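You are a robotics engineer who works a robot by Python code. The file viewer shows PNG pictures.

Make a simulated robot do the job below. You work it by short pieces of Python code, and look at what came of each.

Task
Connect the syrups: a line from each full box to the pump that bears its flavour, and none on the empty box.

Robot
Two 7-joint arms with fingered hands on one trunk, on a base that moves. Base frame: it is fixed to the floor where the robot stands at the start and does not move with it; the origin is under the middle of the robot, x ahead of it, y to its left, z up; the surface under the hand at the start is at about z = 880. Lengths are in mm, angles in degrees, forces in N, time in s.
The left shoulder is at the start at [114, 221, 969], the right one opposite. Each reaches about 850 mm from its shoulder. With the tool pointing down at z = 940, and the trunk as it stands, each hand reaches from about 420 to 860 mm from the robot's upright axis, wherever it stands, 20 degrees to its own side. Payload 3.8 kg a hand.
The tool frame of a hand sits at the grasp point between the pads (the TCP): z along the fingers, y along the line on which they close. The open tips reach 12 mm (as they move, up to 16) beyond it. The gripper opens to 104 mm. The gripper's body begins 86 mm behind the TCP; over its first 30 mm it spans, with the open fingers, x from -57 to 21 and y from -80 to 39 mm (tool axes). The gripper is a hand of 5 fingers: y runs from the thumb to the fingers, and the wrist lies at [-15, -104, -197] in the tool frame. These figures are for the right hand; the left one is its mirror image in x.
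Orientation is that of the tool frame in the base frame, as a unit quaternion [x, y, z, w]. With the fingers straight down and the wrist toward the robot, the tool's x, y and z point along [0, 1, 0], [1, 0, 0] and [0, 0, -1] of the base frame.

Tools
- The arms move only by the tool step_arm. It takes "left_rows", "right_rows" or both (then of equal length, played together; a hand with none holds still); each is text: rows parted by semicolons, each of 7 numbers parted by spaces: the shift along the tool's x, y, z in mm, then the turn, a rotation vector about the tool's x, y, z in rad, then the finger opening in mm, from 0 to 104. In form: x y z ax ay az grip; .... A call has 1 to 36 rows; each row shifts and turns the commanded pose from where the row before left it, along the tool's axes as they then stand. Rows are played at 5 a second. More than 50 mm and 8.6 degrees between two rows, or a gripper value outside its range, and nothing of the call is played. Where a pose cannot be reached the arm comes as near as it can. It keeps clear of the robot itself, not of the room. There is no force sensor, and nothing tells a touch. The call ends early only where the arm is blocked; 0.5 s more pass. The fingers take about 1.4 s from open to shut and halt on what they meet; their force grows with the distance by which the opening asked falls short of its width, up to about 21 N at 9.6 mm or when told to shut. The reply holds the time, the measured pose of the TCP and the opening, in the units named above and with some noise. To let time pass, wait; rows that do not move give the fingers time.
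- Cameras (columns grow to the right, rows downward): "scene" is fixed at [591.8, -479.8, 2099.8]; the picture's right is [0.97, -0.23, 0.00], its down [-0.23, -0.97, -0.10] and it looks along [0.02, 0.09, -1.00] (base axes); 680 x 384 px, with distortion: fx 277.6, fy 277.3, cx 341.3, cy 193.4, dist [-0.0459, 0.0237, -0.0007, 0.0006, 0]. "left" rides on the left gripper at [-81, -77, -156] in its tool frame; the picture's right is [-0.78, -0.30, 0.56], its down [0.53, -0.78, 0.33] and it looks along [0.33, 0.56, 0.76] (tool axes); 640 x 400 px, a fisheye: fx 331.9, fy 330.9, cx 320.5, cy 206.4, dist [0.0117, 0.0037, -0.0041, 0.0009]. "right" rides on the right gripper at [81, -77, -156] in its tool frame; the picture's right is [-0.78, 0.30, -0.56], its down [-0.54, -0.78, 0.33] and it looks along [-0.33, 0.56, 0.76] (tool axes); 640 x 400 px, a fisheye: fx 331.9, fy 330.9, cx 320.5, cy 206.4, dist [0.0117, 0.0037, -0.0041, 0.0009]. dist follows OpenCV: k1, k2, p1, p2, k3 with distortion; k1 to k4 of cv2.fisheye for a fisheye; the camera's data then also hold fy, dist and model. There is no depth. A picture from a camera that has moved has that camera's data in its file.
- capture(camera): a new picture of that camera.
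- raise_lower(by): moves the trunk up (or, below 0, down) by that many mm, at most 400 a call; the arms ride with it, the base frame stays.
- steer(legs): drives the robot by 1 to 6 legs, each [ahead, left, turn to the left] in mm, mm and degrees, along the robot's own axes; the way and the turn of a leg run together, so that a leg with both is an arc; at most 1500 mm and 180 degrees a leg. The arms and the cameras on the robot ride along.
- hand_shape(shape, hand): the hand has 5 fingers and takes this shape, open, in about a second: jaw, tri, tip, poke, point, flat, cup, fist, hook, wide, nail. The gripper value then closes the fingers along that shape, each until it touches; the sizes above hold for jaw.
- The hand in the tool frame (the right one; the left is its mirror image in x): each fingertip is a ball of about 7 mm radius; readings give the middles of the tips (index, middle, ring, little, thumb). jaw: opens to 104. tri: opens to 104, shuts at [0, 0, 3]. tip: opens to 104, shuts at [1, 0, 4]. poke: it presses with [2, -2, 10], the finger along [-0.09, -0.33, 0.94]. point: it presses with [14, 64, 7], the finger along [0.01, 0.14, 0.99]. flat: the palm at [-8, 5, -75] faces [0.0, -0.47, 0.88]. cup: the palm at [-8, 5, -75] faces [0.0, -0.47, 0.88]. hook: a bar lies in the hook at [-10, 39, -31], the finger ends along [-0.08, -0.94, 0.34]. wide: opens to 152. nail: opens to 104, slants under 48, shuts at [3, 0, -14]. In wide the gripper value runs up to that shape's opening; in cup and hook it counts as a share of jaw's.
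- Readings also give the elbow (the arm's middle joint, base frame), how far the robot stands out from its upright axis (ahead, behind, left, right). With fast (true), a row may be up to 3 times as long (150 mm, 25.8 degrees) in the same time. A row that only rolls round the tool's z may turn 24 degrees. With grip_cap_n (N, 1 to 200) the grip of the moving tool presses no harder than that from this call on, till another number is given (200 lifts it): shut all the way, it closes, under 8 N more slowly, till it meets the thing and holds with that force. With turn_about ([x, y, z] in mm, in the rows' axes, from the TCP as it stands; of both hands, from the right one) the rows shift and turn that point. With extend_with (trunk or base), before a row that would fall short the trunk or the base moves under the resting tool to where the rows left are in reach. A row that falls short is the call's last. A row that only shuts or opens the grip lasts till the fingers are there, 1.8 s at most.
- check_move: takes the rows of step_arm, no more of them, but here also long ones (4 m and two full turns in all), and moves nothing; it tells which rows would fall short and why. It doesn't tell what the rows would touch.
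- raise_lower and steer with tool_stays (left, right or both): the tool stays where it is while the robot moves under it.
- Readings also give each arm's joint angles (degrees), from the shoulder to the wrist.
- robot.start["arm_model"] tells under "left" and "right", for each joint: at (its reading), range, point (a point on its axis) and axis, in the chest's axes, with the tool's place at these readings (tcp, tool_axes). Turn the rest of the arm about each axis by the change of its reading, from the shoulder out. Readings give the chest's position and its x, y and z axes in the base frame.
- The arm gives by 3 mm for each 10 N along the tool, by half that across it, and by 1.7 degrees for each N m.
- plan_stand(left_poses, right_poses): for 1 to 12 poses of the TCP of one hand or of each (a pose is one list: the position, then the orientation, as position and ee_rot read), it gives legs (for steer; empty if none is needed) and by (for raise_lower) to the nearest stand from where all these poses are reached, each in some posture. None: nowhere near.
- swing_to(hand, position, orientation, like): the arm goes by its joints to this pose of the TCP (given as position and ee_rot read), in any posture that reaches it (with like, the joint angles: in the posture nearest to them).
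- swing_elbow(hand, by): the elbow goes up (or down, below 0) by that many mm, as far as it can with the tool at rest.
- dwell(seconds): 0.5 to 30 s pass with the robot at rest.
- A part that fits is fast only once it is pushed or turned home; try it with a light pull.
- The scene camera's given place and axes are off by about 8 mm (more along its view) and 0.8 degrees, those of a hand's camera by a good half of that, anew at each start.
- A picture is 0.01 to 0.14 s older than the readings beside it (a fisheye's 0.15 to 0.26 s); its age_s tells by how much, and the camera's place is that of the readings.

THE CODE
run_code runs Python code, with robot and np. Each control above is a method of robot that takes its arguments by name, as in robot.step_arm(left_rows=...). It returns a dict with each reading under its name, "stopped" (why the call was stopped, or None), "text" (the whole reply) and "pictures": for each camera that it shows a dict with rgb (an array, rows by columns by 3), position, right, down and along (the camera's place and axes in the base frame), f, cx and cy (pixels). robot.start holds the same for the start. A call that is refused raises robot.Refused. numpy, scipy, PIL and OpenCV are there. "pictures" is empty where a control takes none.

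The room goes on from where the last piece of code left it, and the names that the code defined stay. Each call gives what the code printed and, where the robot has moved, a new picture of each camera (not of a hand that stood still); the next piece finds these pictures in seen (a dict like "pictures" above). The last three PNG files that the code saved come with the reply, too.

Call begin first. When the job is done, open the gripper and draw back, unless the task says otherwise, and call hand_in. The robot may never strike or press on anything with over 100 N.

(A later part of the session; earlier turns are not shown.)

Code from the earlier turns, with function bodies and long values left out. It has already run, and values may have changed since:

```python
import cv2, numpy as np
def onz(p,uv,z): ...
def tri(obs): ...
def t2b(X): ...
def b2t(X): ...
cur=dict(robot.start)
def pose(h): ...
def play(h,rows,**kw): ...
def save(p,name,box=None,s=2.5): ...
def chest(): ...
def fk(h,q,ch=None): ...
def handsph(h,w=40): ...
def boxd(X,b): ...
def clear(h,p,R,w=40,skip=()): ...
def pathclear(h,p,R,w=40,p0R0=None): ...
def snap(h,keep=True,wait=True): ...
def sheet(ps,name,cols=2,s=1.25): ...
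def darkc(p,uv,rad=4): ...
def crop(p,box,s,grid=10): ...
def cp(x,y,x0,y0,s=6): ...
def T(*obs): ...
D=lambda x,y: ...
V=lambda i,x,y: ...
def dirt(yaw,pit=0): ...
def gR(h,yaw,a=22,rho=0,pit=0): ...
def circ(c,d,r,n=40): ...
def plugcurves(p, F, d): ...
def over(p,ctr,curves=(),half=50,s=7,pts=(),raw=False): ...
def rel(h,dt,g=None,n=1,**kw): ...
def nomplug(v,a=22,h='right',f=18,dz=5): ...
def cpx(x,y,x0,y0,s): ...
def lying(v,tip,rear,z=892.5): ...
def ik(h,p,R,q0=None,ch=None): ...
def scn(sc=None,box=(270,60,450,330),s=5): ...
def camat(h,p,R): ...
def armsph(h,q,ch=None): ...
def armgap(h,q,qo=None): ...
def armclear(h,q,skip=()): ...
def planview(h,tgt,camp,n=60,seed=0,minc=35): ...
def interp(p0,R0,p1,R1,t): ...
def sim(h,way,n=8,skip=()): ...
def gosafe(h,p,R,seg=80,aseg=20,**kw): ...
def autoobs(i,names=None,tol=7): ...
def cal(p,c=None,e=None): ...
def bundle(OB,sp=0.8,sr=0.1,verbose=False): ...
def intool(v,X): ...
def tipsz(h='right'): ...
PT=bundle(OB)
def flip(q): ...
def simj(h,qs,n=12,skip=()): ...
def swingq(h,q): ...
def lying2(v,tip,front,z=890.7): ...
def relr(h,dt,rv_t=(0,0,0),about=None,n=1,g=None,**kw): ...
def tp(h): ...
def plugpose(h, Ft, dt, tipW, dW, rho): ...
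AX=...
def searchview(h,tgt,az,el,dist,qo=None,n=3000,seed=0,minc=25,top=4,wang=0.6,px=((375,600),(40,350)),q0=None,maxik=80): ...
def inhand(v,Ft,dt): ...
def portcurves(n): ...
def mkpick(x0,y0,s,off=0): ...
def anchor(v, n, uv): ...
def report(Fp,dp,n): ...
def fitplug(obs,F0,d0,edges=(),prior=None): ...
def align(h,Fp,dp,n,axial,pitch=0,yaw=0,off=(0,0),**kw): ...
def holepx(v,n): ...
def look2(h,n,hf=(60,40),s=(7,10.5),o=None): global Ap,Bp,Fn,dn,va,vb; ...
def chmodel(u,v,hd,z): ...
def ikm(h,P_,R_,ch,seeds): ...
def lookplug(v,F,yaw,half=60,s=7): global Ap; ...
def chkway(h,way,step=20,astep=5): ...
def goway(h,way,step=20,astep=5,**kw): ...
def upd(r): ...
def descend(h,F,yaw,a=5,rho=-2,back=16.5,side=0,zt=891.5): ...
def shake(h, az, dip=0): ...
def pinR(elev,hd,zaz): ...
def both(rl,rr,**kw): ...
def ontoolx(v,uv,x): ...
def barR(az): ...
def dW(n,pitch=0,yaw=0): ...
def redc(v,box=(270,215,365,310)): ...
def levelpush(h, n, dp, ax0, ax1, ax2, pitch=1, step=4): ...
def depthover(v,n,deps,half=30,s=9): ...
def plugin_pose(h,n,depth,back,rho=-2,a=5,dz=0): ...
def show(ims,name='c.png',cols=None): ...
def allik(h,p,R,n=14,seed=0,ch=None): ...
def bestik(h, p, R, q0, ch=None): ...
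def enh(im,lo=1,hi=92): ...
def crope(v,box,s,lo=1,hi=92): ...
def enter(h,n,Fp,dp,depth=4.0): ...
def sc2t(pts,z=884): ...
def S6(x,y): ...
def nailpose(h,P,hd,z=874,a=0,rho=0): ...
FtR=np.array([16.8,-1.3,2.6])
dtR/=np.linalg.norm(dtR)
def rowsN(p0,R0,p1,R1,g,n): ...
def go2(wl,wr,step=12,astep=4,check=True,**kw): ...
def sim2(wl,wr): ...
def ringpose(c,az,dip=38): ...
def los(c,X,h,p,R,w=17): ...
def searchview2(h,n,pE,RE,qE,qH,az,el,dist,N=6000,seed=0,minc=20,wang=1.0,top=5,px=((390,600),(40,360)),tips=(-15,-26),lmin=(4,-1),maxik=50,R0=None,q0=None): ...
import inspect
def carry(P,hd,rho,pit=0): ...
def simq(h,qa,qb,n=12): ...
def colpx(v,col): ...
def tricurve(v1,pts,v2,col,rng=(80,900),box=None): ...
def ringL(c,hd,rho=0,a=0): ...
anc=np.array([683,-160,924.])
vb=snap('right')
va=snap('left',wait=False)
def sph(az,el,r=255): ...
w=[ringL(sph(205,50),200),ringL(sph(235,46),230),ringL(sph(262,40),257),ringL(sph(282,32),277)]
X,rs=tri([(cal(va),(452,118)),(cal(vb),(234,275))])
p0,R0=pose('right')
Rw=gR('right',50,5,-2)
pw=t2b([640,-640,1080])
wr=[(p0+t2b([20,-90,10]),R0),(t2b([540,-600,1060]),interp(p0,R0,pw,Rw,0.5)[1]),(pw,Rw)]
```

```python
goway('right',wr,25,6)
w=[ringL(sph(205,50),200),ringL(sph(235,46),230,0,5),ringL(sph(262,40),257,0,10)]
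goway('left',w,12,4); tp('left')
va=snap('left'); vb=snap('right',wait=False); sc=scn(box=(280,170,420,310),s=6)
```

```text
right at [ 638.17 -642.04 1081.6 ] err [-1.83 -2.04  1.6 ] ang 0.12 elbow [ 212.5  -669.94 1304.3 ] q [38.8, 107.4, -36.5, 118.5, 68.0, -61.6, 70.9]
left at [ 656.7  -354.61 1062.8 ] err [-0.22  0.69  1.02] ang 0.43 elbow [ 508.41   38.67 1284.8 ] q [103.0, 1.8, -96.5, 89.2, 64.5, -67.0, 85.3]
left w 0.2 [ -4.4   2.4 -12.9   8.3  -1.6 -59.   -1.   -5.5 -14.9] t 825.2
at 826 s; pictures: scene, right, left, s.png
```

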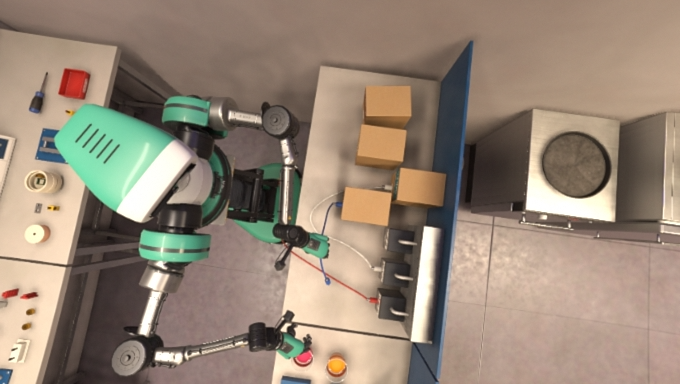

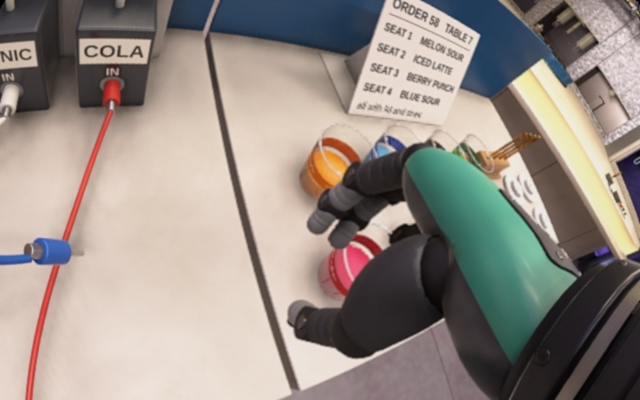

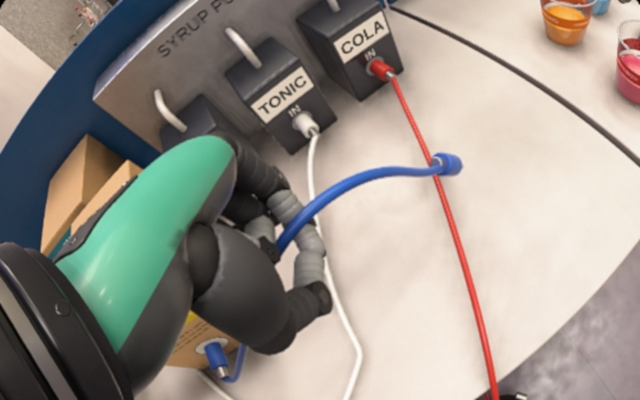

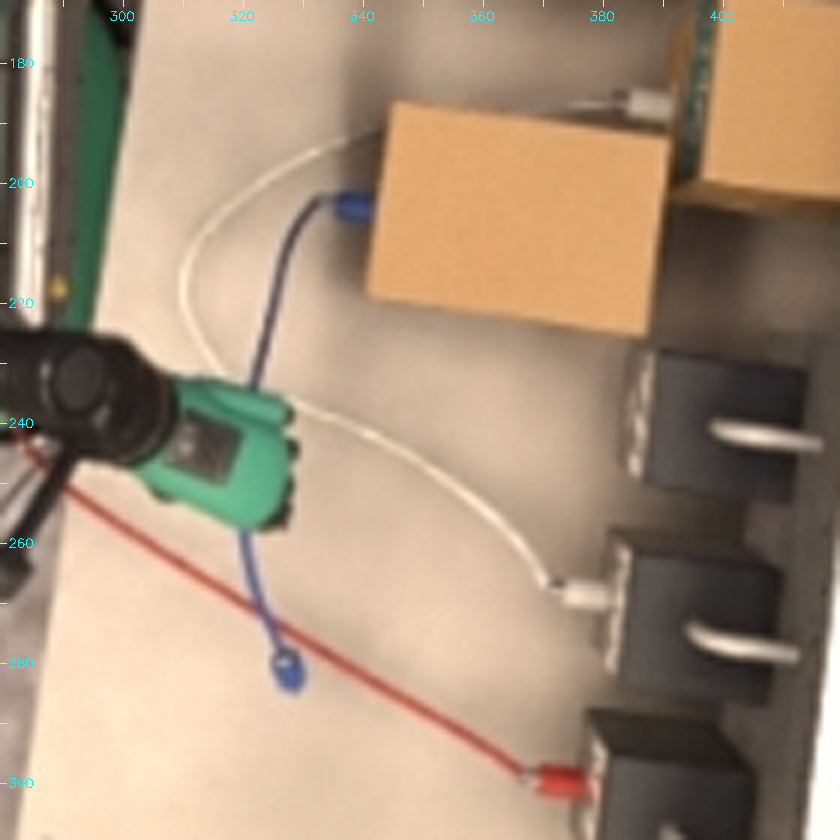

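```python
X,rs=tri([(cal(va),(438,164)),(cal(vb),(30,250))]); print('ferrule',b2t(X),rs)
X2,rs=tri([(cal(va),(449,164)),(cal(vb),(52,251))]); print('body',b2t(X2),rs)
ring=b2t(pose('left')[0]+pose('left')[1]@np.array([-3,-1.5,-26])); print('ring',ring,'offset',b2t(X)-ring)
w=[ringL((715,-305,1055),272,0,8)]
sim('left',w); goway('left',w,10,4)
va=snap('left'); vb=snap('right',wait=False); sc=scn(box=(280,170,420,310),s=6)
```

```text
ferrule [ 699.96 -465.27  985.74] [array([-1. , -0.6]), array([0.5, 1.2])]
body [ 703.74 -479.04  965.72] [array([-0.9, -0.6]), array([0.5, 1.1])]
ring [ 655.27 -352.78 1089.13] offset [  44.69 -112.49 -103.39]
to [ 716.52 -305.59 1028.84] ikerr 0.0 gap 106 (np.float64(15.7), 'lemon') elbow vmax 43 q [ 101.    2. -101.   82.   61.  -70.   92.]
left at [ 716.19 -307.57 1031.  ] err [-0.33 -1.97  2.16] ang 0.21 elbow [ 512.89   42.63 1273.  ] q [102.4, 2.2, -101.1, 82.5, 62.8, -69.9, 92.0]
at 832 s; pictures: scene, left, s.png
```

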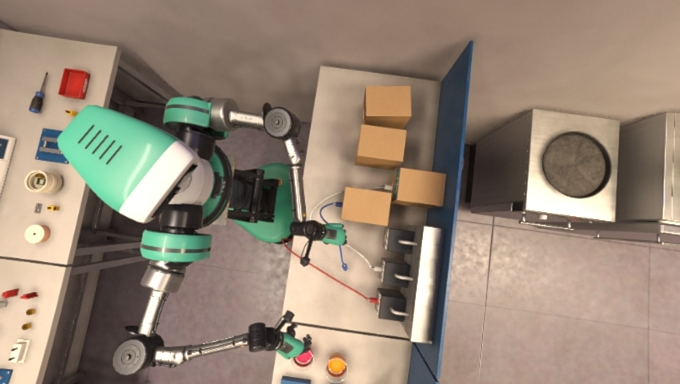

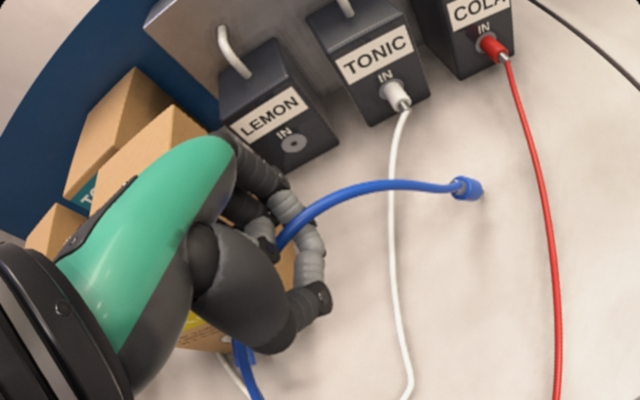

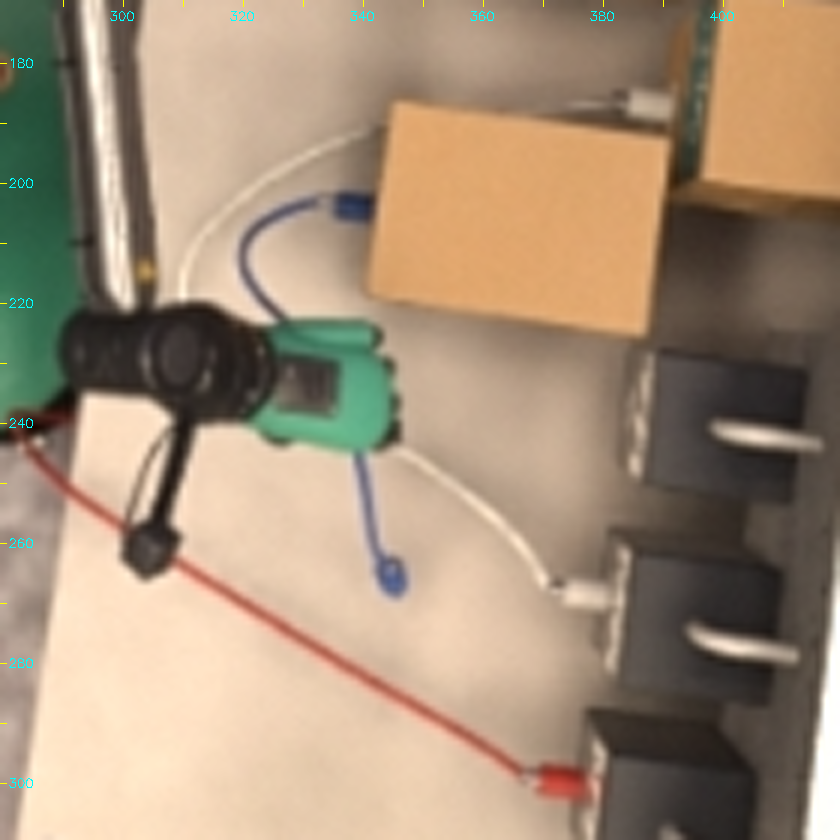

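```python
qr=np.array(cur['right_joint angles'])
for z in (1235,1120,1040):
  ch=chmodel(194,-170,0,z); print('chest z',z)
  for hd in (20,0,-20,-45,-75):
    R=gR('right',hd,5,-2); p=t2b([740,-400,893]); q,e,el=bestik('right',p,R,flip([90,30,-80,90,80,-90,150]),ch); print('  hd',hd,q.round(),round(e,1),el.round())
  for dep,pit in ((-12,9),(28,1)):
    p,R=plugpose('right',FtR,dtR,PT['pl']+dep*AX['pl'],dW('pl',pit),32); q,e,el=bestik('right',p,R,[117,30,-80,68,82,-108,130],ch); print('  pump',dep,q.round(),round(e,1),el.round(),clear('right',p,R))
```

```text
chest z 1235
  hd 20 [  96.   34. -118.   91. -122.   86.  -43.] 0.0 [ 482. -534. 1229.]
  hd 0 [  97.   26. -120.   80. -108.   92.  -31.] 0.0 [ 500. -497. 1232.]
  hd -20 [  97.   19. -122.   66.  -95.   96.  -22.] 0.0 [ 511. -462. 1228.]
  hd -45 [  92.   11. -123.   45.  -81.  103.  -13.] 0.0 [ 517. -423. 1207.]
  hd -75 [  83.    1. -108.   11.  -82.  112.   -4.] 6.7 [ 511. -367. 1164.]
  pump -12 [ 84.  17. -90.  50.  73. -75. 130.] 0.0 [ 510. -449. 1183.] [(np.float64(10.4), 'table', 1), (np.float64(14.4), 'lemon', 11)]
  pump 28 [ 85.  -3. -82.  11.  73. -76. 109.] 20.3 [ 513. -347. 1191.] [(np.float64(-1.2), 'pumps', 5), (np.float64(14.9), 'lemon', 11)]
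chest z 1120
  hd 20 [ 123.   39. -121.  105. -109.   93.  -45.] 0.0 [ 486. -557. 1191.]
  hd 0 [ 124.   31. -125.   95.  -96.   98.  -31.] 0.0 [ 505. -520. 1202.]
  hd -20 [ 123.   24. -127.   83.  -83.  102.  -20.] 0.0 [ 519. -490. 1201.]
  hd -45 [ 119.   19. -128.   68.  -70.  108.   -6.] 0.0 [ 531. -466. 1185.]
  hd -75 [ 113.   17. -126.   51.  -57.  113.   12.] 0.0 [ 540. -455. 1159.]
  pump -12 [103.  26. -91.  68.  80. -85. 136.] 0.0 [ 532. -491. 1126.] [(np.float64(10.4), 'table', 1), (np.float64(14.4), 'lemon', 11)]
  pump 28 [ 107.    5. -104.   27.   98.  -88.  114.] 0.0 [ 549. -386. 1139.] [(np.float64(-1.2), 'pumps', 5), (np.float64(14.9), 'lemon', 11)]
chest z 1040
  hd 20 [ 143.   42. -122.  112. -100.   98.  -47.] 0.0 [ 484. -568. 1154.]
  hd 0 [ 144.   33. -126.  102.  -88.  103.  -33.] 0.0 [ 503. -532. 1169.]
  hd -20 [ 143.   27. -129.   91.  -75.  107.  -20.] 0.0 [ 517. -503. 1172.]
  hd -45 [ 139.   22. -131.   78.  -62.  112.   -5.] 0.0 [ 533. -481. 1161.]
  hd -75 [ 136.   20. -134.   64.  -46.  115.   15.] 0.0 [ 544. -472. 1145.]
  pump -12 [ 127.   28. -103.   75.   96.  -86.  139.] 0.0 [ 543. -504. 1116.] [(np.float64(10.4), 'table', 1), (np.float64(14.4), 'lemon', 11)]
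  pump 28 [ 127.   12. -111.   43.  109.  -91.  121.] 0.0 [ 565. -425. 1117.] [(np.float64(-1.2), 'pumps', 5), (np.float64(14.9), 'lemon', 11)]
at 832 s; pictures: none, as the robot has not moved
```

```python
w=[ringL((685,-335,1060),312,0,8)]
sim('left',w+[ringL((650,-345,1010),315,0,10),ringL((610,-345,940),315,0,10)]); goway('left',w,8,4)
va=snap('left'); vb=snap('right',wait=False); sc=scn(box=(280,170,420,310),s=6)
```

```text
to [ 686.55 -334.48 1033.84] ikerr 0.0 gap 78 (np.float64(19.7), 'lemon') elbow vmax 31 q [ 102.  -18. -100.   64.   67.  -96.  124.]
to [ 652.16 -345.04  983.87] ikerr 0.0 gap 78 (np.float64(52.1), 'lemon') elbow vmax -59 q [  97.  -19. -104.   68.   65.  -96.  136.]
to [ 612.16 -345.04  913.87] ikerr 0.0 gap 93 (np.float64(19.4), 'table') elbow vmax -67 q [  90.  -21. -110.   72.   62.  -94.  144.]
left at [ 683.55 -333.59 1034.3 ] err [-3.    0.88  0.46] ang 0.26 elbow [ 496.59  -52.2  1234.6 ] q [93.6, -16.9, -91.9, 64.2, 55.6, -101.6, 121.8]
at 837 s; pictures: scene, left, s.png
```

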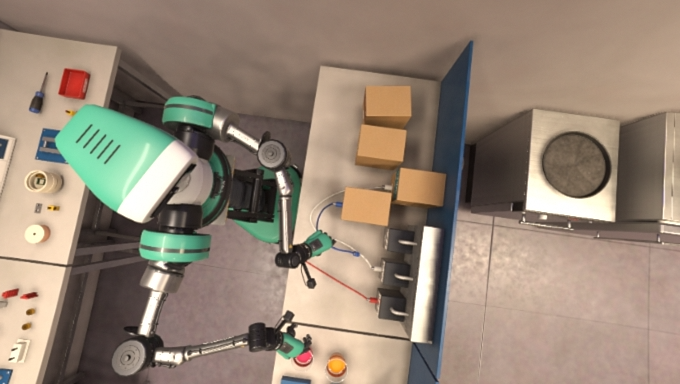

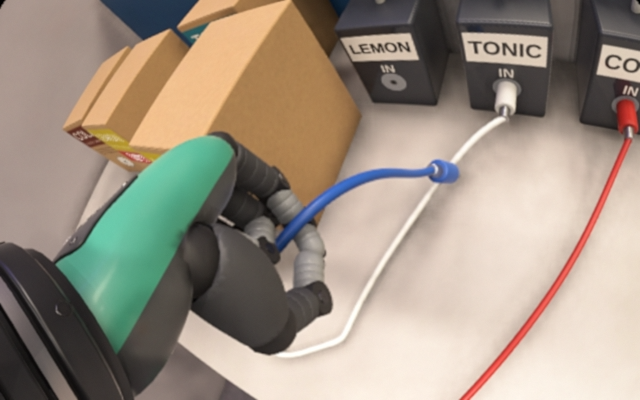

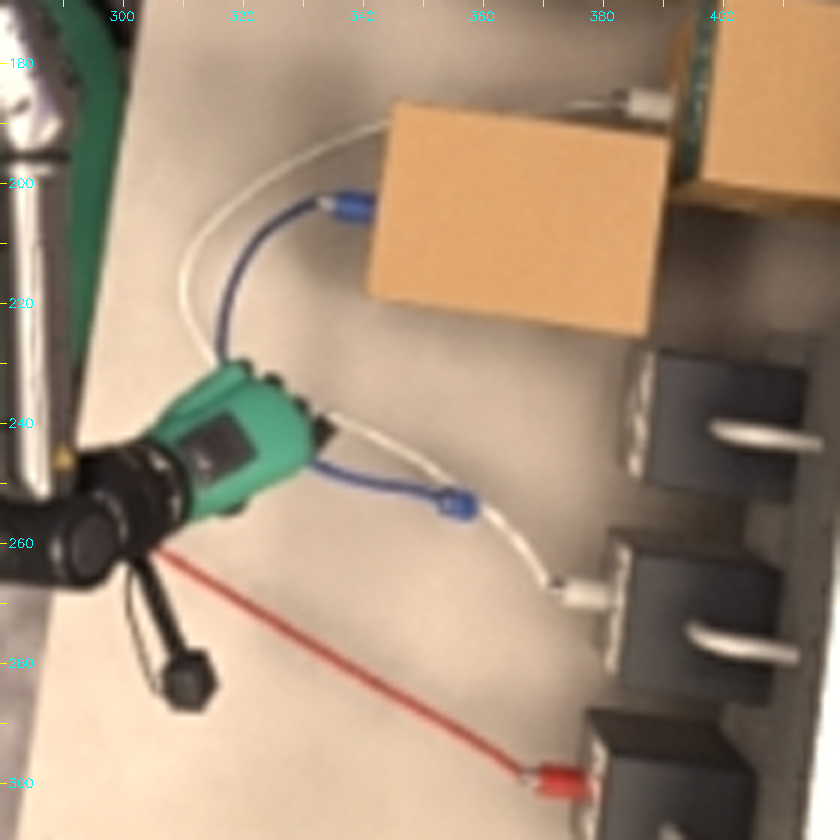

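```python
w=[ringL((630,-362,1050),306,0,14),ringL((612,-364,1000),306,0,14)]
sim('left',w+[ringL((595,-362,935),306,0,14)]); goway('left',w,8,4)
va=snap('left'); vb=snap('right',wait=False); sc=scn(box=(280,170,420,310),s=6)
```

```text
to [ 633.2  -363.85 1024.05] ikerr 0.0 gap 58 (np.float64(56.3), 'lemon') elbow vmax -46 q [  92.  -15.  -93.   78.   52. -100.  130.]
to [ 615.2  -365.85  974.05] ikerr 0.0 gap 61 (np.float64(79.0), 'table') elbow vmax -47 q [ 88. -16. -98.  79.  50. -99. 135.]
to [ 598.2  -363.85  909.05] ikerr 0.0 gap 96 (np.float64(14.0), 'table') elbow vmax -51 q [  82.  -17. -104.   78.   46.  -95.  140.]
left at [ 615.85 -365.69  974.  ] err [ 0.66  0.17 -0.05] ang 0.16 elbow [ 495.37  -49.03 1194.  ] q [85.7, -16.0, -96.1, 78.9, 47.0, -99.9, 133.9]
at 844 s; pictures: scene, left, s.png
```

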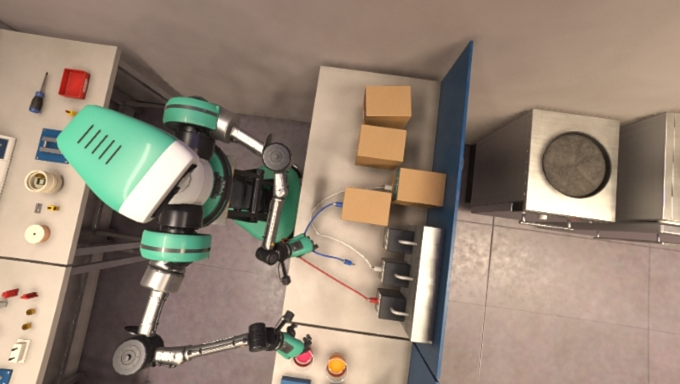

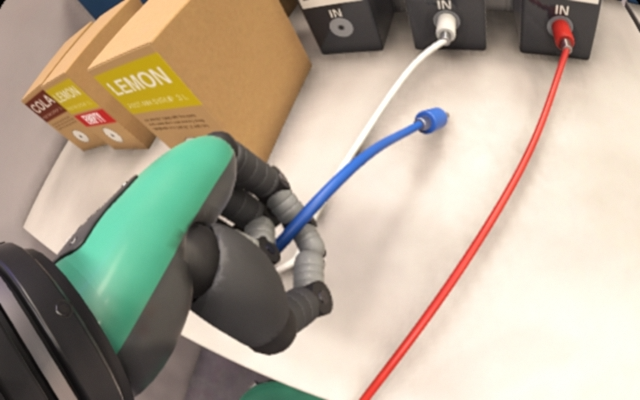

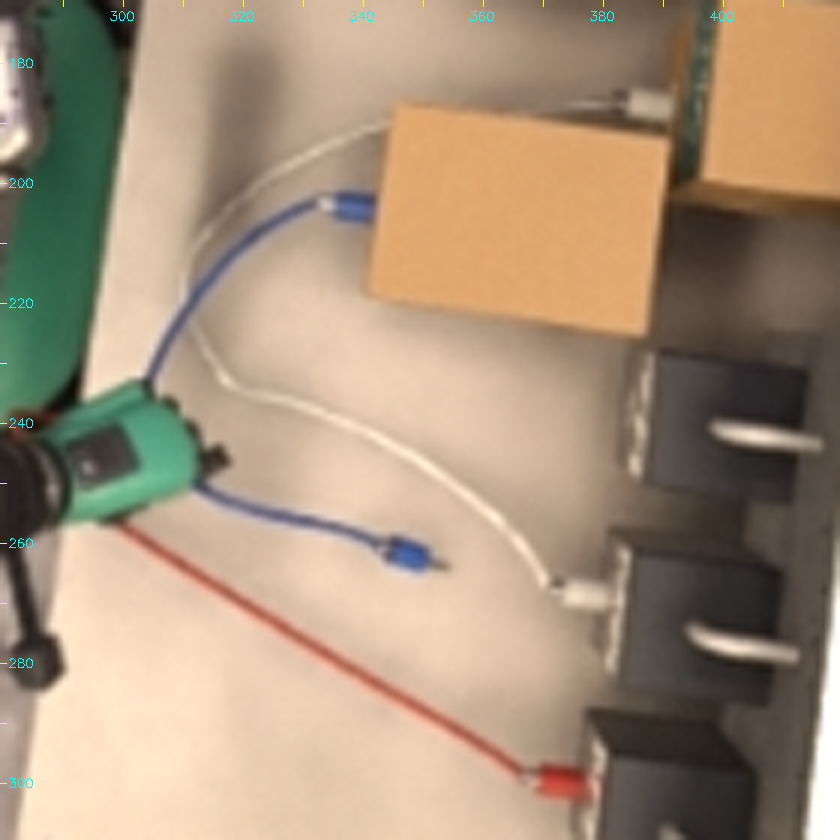

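```python
w=[ringL((603,-360,912),306,0,10)]
goway('left',w,8,4); print(tipsz('left'))
sc1=robot.capture(camera='scene')['pictures']['scene']
play('left',[[0,0,0,0,0,0,g] for g in (6,12,18,24,30)])
rel('left',[0,0,30],n=4)
va=snap('left'); sc=robot.capture(camera='scene')['pictures']['scene']
show([crop(s,(280,170,420,310),6) for s in (sc1,sc)],'c.png')
```

```text
left at [ 605.94 -361.35  885.6 ] err [ 0.81 -0.97 -0.27] ang 0.28 elbow [ 460.86  -57.89 1113.1 ] q [67.3, -17.2, -94.4, 71.7, 29.7, -100.1, 127.1]
[899.62 942.22 900.44]
left at(t) [ 605.51 -360.23  915.5 ] moved [-0.52  1.08 29.7 ] w 31.0
at 853 s; pictures: scene, left, c.png
```

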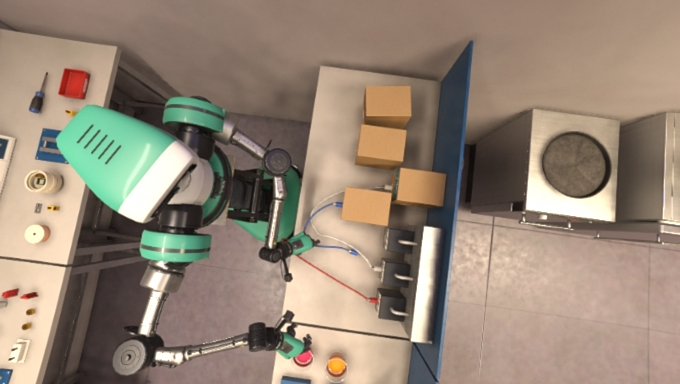

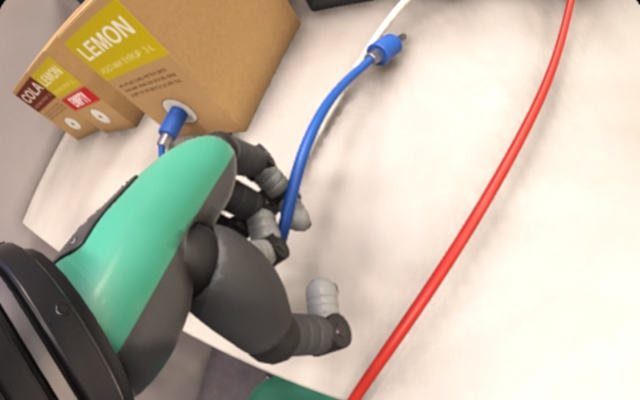

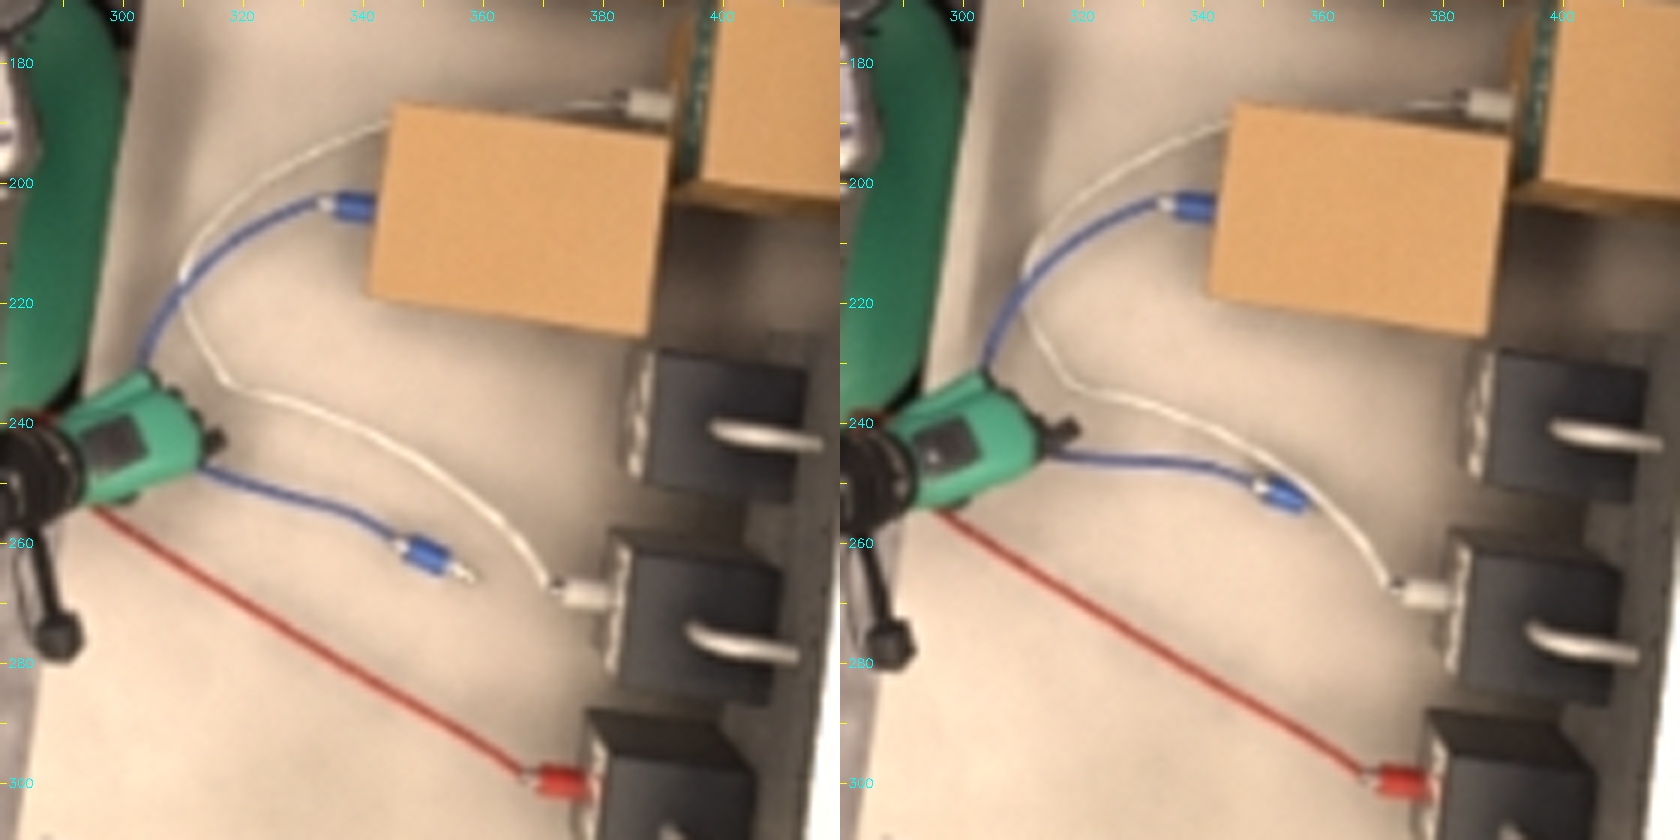

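```python
play('left',[[0,0,0,0,0,0,0]]*2,grip_cap_n=10); tp('left')
ql=np.array(cur['left_joint angles'])
for hdp in (-15,0):
  R=gR('right',hdp,5,0); p=t2b([788,-405,893]); q,e,el=ik('right',p,R,[96,26,-120,80,72,-92,150]); print('right',q.round(),e,el.round())
  p2=p+[0,0,60]; q2=ik('right',p2,R,q)[0]
  for c,hd,a,rho in (((603,-360,912),306,10,0),((603,-360,912),306,10,-20),((603,-360,912),306,25,0),((603,-360,912),290,25,-15),((590,-350,912),306,25,-20)):
    pl2,Rl2=ringL(c,hd,rho,a); q3,e3,_=ik('left',pl2,Rl2,ql); print('  ',c,hd,a,rho,q3.round(),round(e3,1),'gap %.0f %.0f'%(armgap('right',q,q3),armgap('right',q2,q3)))
va=snap('left')
```

```text
left w 0.3 [ -4.7   5.4 -11.3   8.9  -3.1 -47.9  -3.   -6.2 -14. ] t 856.4
right [  91.   17. -116.   53.   78.  -94.  145.] 0.002770248044427625 [ 516. -444. 1208.]
   (603, -360, 912) 306 10 0 [  67.  -17.  -94.   72.   29. -101.  127.] 0.0 gap 41 72
   (603, -360, 912) 306 10 -20 [  51.  -21.  -90.   68.   -7. -109.  116.] 7.0 gap 78 106
   (603, -360, 912) 306 25 0 [ 65. -10. -97.  83.  20. -95. 139.] 0.0 gap 56 92
   (603, -360, 912) 290 25 -15 [  70.   -8. -107.   89.   10.  -90.  135.] 0.0 gap 89 102
   (590, -350, 912) 306 25 -20 [  67.  -17. -109.   80.   12. -105.  143.] 0.0 gap 106 128
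right [  94.   23. -119.   65.   73.  -88.  140.] 0.0013219500098127837 [ 510. -472. 1223.]
   (603, -360, 912) 306 10 0 [  67.  -17.  -94.   72.   29. -101.  127.] 0.0 gap 51 82
   (603, -360, 912) 306 10 -20 [  51.  -21.  -90.   68.   -7. -109.  116.] 7.0 gap 92 119
   (603, -360, 912) 306 25 0 [ 65. -10. -97.  83.  20. -95. 139.] 0.0 gap 57 96
   (603, -360, 912) 290 25 -15 [  70.   -8. -107.   89.   10.  -90.  135.] 0.0 gap 88 115
   (590, -350, 912) 306 25 -20 [  67.  -17. -109.   80.   12. -105.  143.] 0.0 gap 107 138
at 859 s; pictures: scene, left
```

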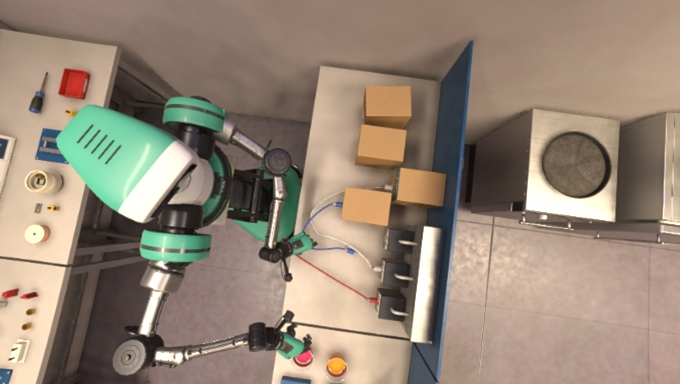

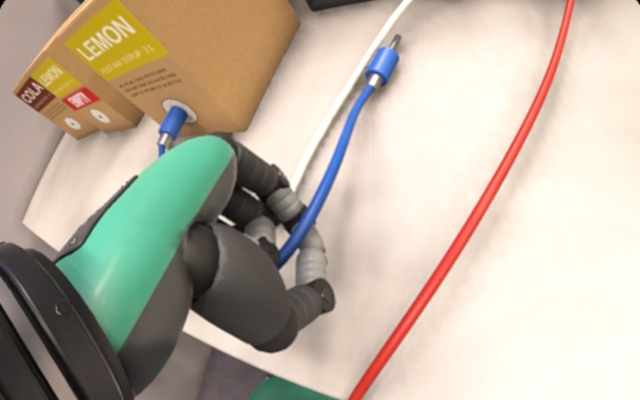

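```python
w=[ringL((605,-358,918),292,-8,18)]
sim('left',w); goway('left',w,8,3)
va=snap('left'); sc=scn(box=(280,170,420,310),s=6)
```

```text
to [ 611.63 -360.91  892.8 ] ikerr 0.0 gap 137 (np.float64(-2.1), 'table') elbow vmax -16 q [  70.   -9. -101.   86.   20.  -92.  127.]
left at [ 612.44 -361.53  892.2 ] err [ 0.81 -0.62 -0.6 ] ang 0.49 elbow [ 467.39  -14.36 1087.  ] q [62.6, -8.4, -94.5, 85.2, 12.0, -94.3, 120.4]
at 864 s; pictures: scene, left, s.png
```

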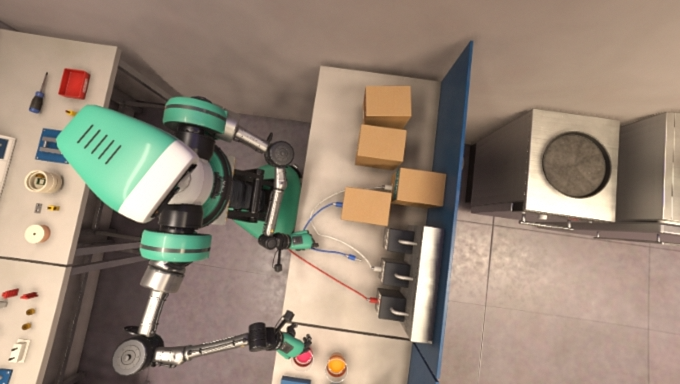

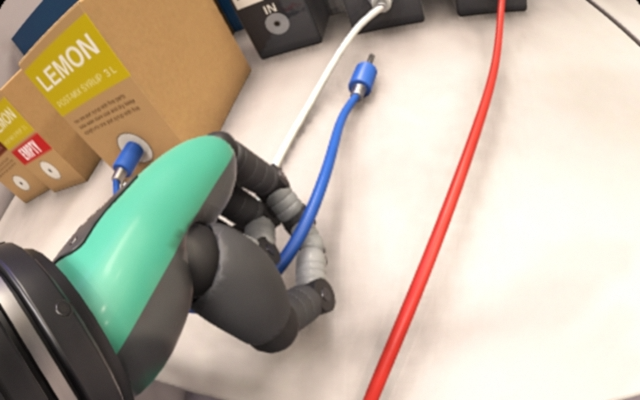

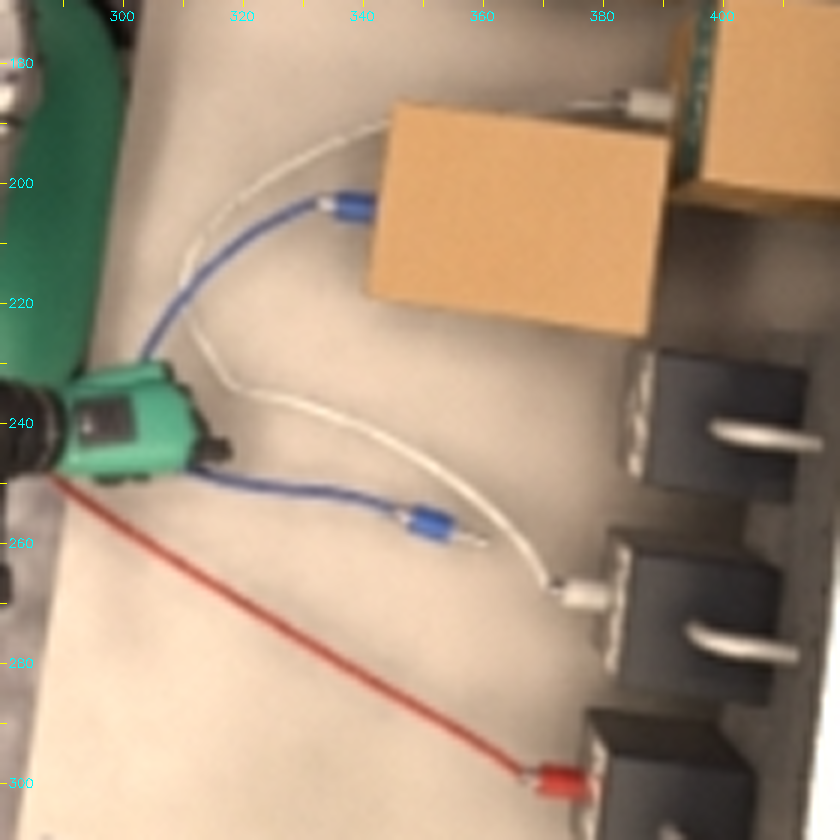

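```python
rel('left',[0,-10,0],n=2)
pl2,Rl2=pose('left'); ql=np.array(cur['left_joint angles'])
RHO=32
pE,RE=plugpose('right',FtR,dtR,PT['pl']-12*AX['pl'],dW('pl',9),RHO); pH,RH=plugpose('right',FtR,dtR,PT['pl']+28*AX['pl'],dW('pl',1),RHO)
for z in (1130,1090,1050):
    ch=chmodel(194,-170,0,z); print(z)
    q,e,el=ik('left',pl2,Rl2,ql,ch); print('  left',q.round(),round(e,1),el.round())
    for p,R in ((t2b([790,-390,893]),gR('right',-13,5,-2)),(pE,RE),(pH,RH)):
        q,e,el=ik('right',p,R,[110,26,-100,70,85,-92,140],ch); print('  right',q.round(),round(e,1),el.round())
for az in range(170,275,10):
    print(az,[ (el,[round(float(min(los(PT['pl']-12*AX['pl']+220*t2b(dirt(az,el)),PT['pl']+t*AX['pl'],'right',pE,RE)))) for t in (-1,-15,-26)]) for el in (5,15,30)])
```

```text
left at(t) [ 610.12 -371.96  893.9 ] moved [ -2.35 -10.33   1.2 ] w 0.3
1130
  left [  70.  -11.  -82.   96.   12. -111.  112.] 0.0 [500. -33. 989.]
  right [ 109.   22. -112.   69.   80. -107.  148.] 0.0 [ 532. -475. 1155.]
  right [105.  25. -98.  66.  85. -81. 136.] 0.0 [ 530. -487. 1146.]
  right [103.   2. -95.  21.  90. -89. 112.] 0.0 [ 546. -372. 1137.]
1090
  left [  88.  -12.  -85.   99.   28. -113.  121.] 0.0 [ 539.  -36. 1010.]
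  right [ 116.   25. -109.   75.   81. -112.  148.] 0.0 [ 540. -490. 1133.]
  right [112.  27. -95.  71.  86. -86. 137.] 0.0 [ 538. -499. 1121.]
  right [111.  10. -94.  36.  90. -93. 119.] 0.0 [ 559. -411. 1118.]
1050
  left [ 104.  -12.  -85.  101.   42. -113.  127.] 0.0 [ 562.  -40. 1029.]
  right [ 127.   26. -112.   79.   87. -113.  149.] 0.0 [ 544. -496. 1124.]
  right [118.  29. -93.  74.  87. -91. 139.] 0.0 [ 547. -506. 1094.]
  right [118.  13. -93.  42.  91. -97. 122.] 0.0 [ 569. -428. 1096.]
170 [(5, [-1, 0, 0]), (15, [-3, 0, 3]), (30, [-2, -3, -3])]
180 [(5, [7, 6, 6]), (15, [6, 7, 8]), (30, [2, 5, 4])]
190 [(5, [13, 13, 12]), (15, [16, 15, 13]), (30, [1, 4, 7])]
200 [(5, [2, 2, 3]), (15, [6, 8, 10]), (30, [-6, -3, 0])]
210 [(5, [-5, -3, -1]), (15, [-4, -2, -1]), (30, [-8, -10, -12])]
220 [(5, [-4, -7, -8]), (15, [3, 0, -2]), (30, [-21, -16, -12])]
230 [(5, [-5, -11, -8]), (15, [1, 4, 4]), (30, [-8, -13, -15])]
240 [(5, [-3, -7, -4]), (15, [1, -3, -2]), (30, [7, 1, -4])]
250 [(5, [11, 3, -3]), (15, [12, 4, -1]), (30, [22, 15, 9])]
260 [(5, [24, 16, 9]), (15, [25, 16, 9]), (30, [34, 26, 21])]
270 [(5, [38, 28, 20]), (15, [38, 28, 21]), (30, [43, 32, 23])]
at 867 s; pictures: scene, left
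```

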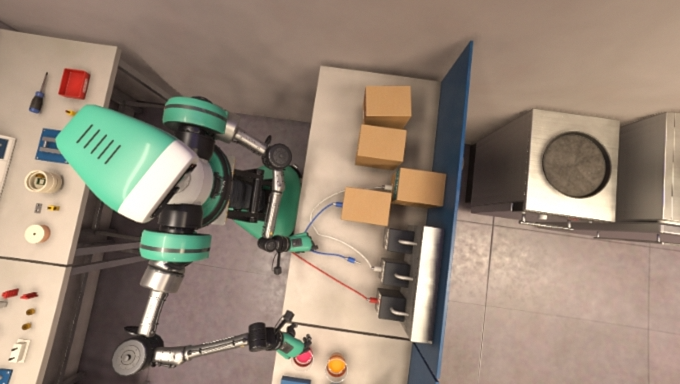

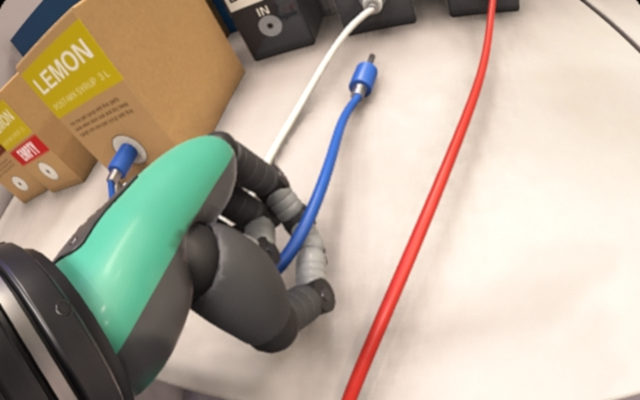

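```python
r=upd(robot.raise_lower(by=-140,tool_stays='both')); print(r['stopped'],b2t(cur['chest position']),b2t(pose('left')[0]),b2t(pose('right')[0]),cur['left_joint angles'],cur['right_joint angles'],b2t(cur['right_elbow']))
va=snap('left'); P=b2t(onz(cal(va),[(364,77)],890.7)); print(P)
Rg=gR('right',-13,5,-2)
wr=[(t2b([760,-520,1030]),gR('right',25,5,10)),(t2b([785,-392,945]),Rg)]
sim('right',wr); print(chkway('right',wr))
```

```text
None [ 229.57 -165.52 1093.9 ] [ 610.97 -371.1   894.5 ] [ 636.27 -640.42 1083.6 ] [76.5, -14.1, -79.8, 97.6, 14.5, -115.3, 111.0] [54.1, 116.7, -20.7, 115.4, 89.2, -75.4, 57.5] [ 216.26 -655.75 1193.  ]
[[ 792.13 -391.1   890.7 ]]
to [ 760. -520. 1030.] ikerr 0.0 gap 88 (np.float64(108.1), 'cups') elbow vmax -567 q [-11. 139.  22.  94. 106. -74.  94.]
to [ 785. -392.  945.] ikerr 21.3 gap 33 (np.float64(43.7), 'lemon') elbow vmax -526 q [ -60.  145.   75.   85.   80. -113.  148.]
True
at 874 s; pictures: scene
```

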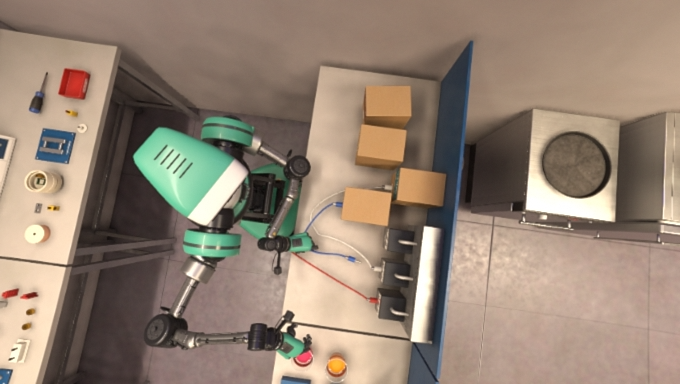

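```python
qr=np.array(cur['right_joint angles'])
pS,RS=t2b([740,-540,1080]),gR('right',20,5,10)
qS,e,el=bestik('right',pS,RS,[115,50,-85,95,85,-95,115]); print(qS.round(),e,el.round()); simq('right',qr,qS)
for t in (0.25,0.5,0.75): print(b2t(fk('right',qr+(qS-qr)*t)[0]).round())
```

```text
[ 149.   60. -116.   92.   84. -104.   96.] 0.0018442437470393119 [ 401. -624. 1199.]
clear (np.float64(50.2), 'cups') gap 87
[ 653. -637. 1029.]
[ 693. -583. 1003.]
[ 727. -537. 1019.]
at 874 s; pictures: none, as the robot has not moved
```

```python
pS=t2b([740,-530,1110])
qS,e,el=ik('right',pS,RS,[110,60,-72,92,80,-105,100]); print(qS.round(),e,el.round()); simq('right',qr,qS)
for t in (0.25,0.5,0.75): print(b2t(fk('right',qr+(qS-qr)*t)[0]).round())
```

```text
[ 136.   59.  -96.   89.   78. -113.   94.] 0.0032473616737357085 [ 423. -618. 1181.]
clear (np.float64(53.4), 'cups') gap 82
[ 651. -645. 1043.]
[ 689. -604. 1024.]
[ 725. -556. 1046.]
at 874 s; pictures: none, as the robot has not moved
```

```python
rel('right',[15,25,35],n=2)
qr=np.array(cur['right_joint angles']); simq('right',qr,qS)
swingq('right',qS)
play('right',[[0,0,0,0,0,0,30]])
wr=[(t2b([785,-430,1000]),gR('right',0,5,5)),(t2b([788,-391,935]),Rg)]
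sim('right',wr+[(t2b([788,-391,893]),Rg),(t2b([800,-385,925]),Rg),plugpose('right',FtR,dtR,PT['pl']+t2b([-40,-40,4]),dW('pl',7),25),(pE,RE),(pH,RH)]); print(chkway('right',wr))
```

```text
right at(t) [ 652.41 -616.33 1117.1 ] moved [15.3  25.15 35.6 ] w 40.9
clear (np.float64(66.1), 'cups') gap 83
swung [133.8, 59.1, -92.8, 89.2, 76.8, -114.0, 94.0] [ 739.01 -530.82 1110.  ] elbow [ 425.72 -620.98 1179.7 ]
to [ 785. -430. 1000.] ikerr 0.0 gap 52 (np.float64(104.3), 'table') elbow vmax -551 q [ 123.   41. -101.   85.   78. -113.  130.]
to [ 788. -391.  935.] ikerr 0.0 gap 20 (np.float64(18.7), 'lemon') elbow vmax -491 q [ 121.   27. -111.   77.   84. -113.  147.]
to [ 788. -391.  893.] ikerr 0.0 gap 14 (np.float64(-4.4), 'lemon') elbow vmax -491 q [ 117.   27. -113.   77.   83. -110.  150.]
to [ 800. -385.  925.] ikerr 0.0 gap 12 (np.float64(-3.9), 'lemon') elbow vmax -478 q [ 119.   24. -112.   72.   84. -112.  146.]
to [ 831.22 -318.62  924.64] ikerr 0.0 gap 15 (np.float64(13.8), 'lemon') elbow vmax -483 q [ 116.   34. -102.   80.   86.  -90.  140.]
to [ 859.46 -278.56  918.8 ] ikerr 0.0 gap 15 (np.float64(13.0), 'table') elbow vmax -499 q [113.  29. -99.  73.  88. -84. 138.]
to [ 898.95 -278.98  925.33] ikerr 0.0 gap -28 (np.float64(-1.2), 'pumps') elbow vmax -418 q [111.  13. -98.  39.  93. -91. 120.]
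True
at 884 s; pictures: scene, right
```

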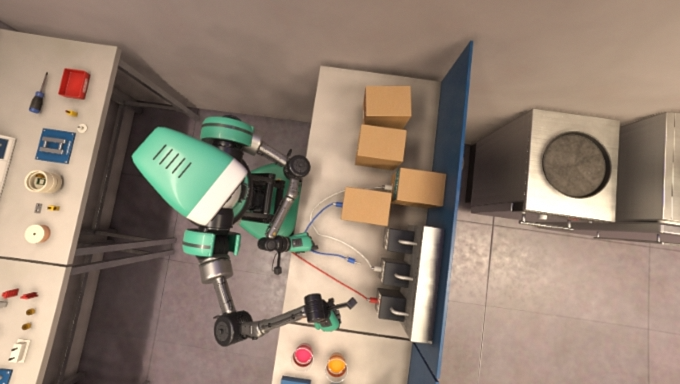

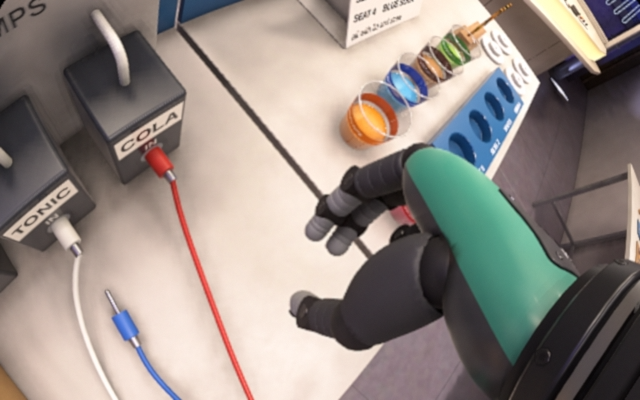

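```python
vr=snap('right',wait=False); Fb,yb=lying2(vr,(109,291.5),(119.5,312)); print(Fb,yb)
ql=np.array(cur['left_joint angles']); qr=np.array(cur['right_joint angles'])
for c,hd,a,rho in (((603,-368,918),292,18,-8),((603,-368,918),280,28,-8),((600,-372,920),275,32,-12),((600,-375,920),270,35,-20)):
    pl2,Rl2=ringL(c,hd,rho,a); q3,e3,el3=ik('left',pl2,Rl2,ql)
    for rr in (0,6):
        R=gR('right',-15,5,rr); p=t2b([785,-410,893]); q,e,el=ik('right',p,R,[117,27,-113,77,83,-110,150])
        print(c,hd,a,rho,q3.round(),round(e3,1),el3.round(),armclear('left',q3,('table',)),'| rho',rr,q.round(),armclear('right',q,('table',)),'gap %.0f'%armgap('right',q,q3))
```

```text
len 25.434494422318128
[ 805.8  -397.97  890.7 ] -13.700629675839622
(603, -368, 918) 292 18 -8 [  83.  -13.  -84.   98.   23. -113.  118.] 0.0 [529. -33. 996.] (np.float64(119.5), 'lemon') | rho 0 [ 117.   31. -113.   79.   83. -109.  150.] (np.float64(21.1), 'lemon') gap 24
(603, -368, 918) 292 18 -8 [  83.  -13.  -84.   98.   23. -113.  118.] 0.0 [529. -33. 996.] (np.float64(119.5), 'lemon') | rho 6 [ 118.   35. -111.   82.   85. -105.  150.] (np.float64(43.2), 'lemon') gap 33
(603, -368, 918) 280 28 -8 [ 74.  -3. -81. 110.  13. -99. 110.] 0.0 [524.  17. 954.] (np.float64(110.0), 'lemon') | rho 0 [ 117.   31. -113.   79.   83. -109.  150.] (np.float64(21.1), 'lemon') gap 46
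(603, -368, 918) 280 28 -8 [ 74.  -3. -81. 110.  13. -99. 110.] 0.0 [524.  17. 954.] (np.float64(110.0), 'lemon') | rho 6 [ 118.   35. -111.   82.   85. -105.  150.] (np.float64(43.2), 'lemon') gap 57
(600, -372, 920) 275 32 -12 [ 75.   1. -83. 113.  10. -91. 110.] 0.0 [526.  36. 954.] (np.float64(111.7), 'lemon') | rho 0 [ 117.   31. -113.   79.   83. -109.  150.] (np.float64(21.1), 'lemon') gap 51
(600, -372, 920) 275 32 -12 [ 75.   1. -83. 113.  10. -91. 110.] 0.0 [526.  36. 954.] (np.float64(111.7), 'lemon') | rho 6 [ 118.   35. -111.   82.   85. -105.  150.] (np.float64(43.2), 'lemon') gap 62
(600, -375, 920) 270 35 -20 [ 77.   5. -88. 116.   3. -83. 112.] 0.0 [530.  56. 960.] (np.float64(112.1), 'lemon') | rho 0 [ 117.   31. -113.   79.   83. -109.  150.] (np.float64(21.1), 'lemon') gap 63
(600, -375, 920) 270 35 -20 [ 77.   5. -88. 116.   3. -83. 112.] 0.0 [530.  56. 960.] (np.float64(112.1), 'lemon') | rho 6 [ 118.   35. -111.   82.   85. -105.  150.] (np.float64(43.2), 'lemon') gap 71
at 886 s; pictures: none, as the robot has not moved
```

```python
r=upd(robot.swing_elbow(hand='left',by=70)); print(r['stopped'],b2t(cur['left_elbow']),cur['left_joint angles'])
w=[ringL((603,-372,925),280,-8,26)]
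goway('left',w,8,3)
vr=snap('right'); sc=scn(box=(280,170,420,310),s=6)
```

```text
None [ 541.03  -33.75 1038.7 ] [92.4, -12.5, -88.5, 97.6, 33.8, -109.3, 125.1]
left at [ 608.37 -380.23  901.  ] err [-0.99 -0.52  0.23] ang 0.20 elbow [ 553.3    13.26 1050.7 ] q [95.9, -3.5, -90.8, 108.1, 32.4, -94.3, 125.2]
at 892 s; pictures: scene, left, s.png
```

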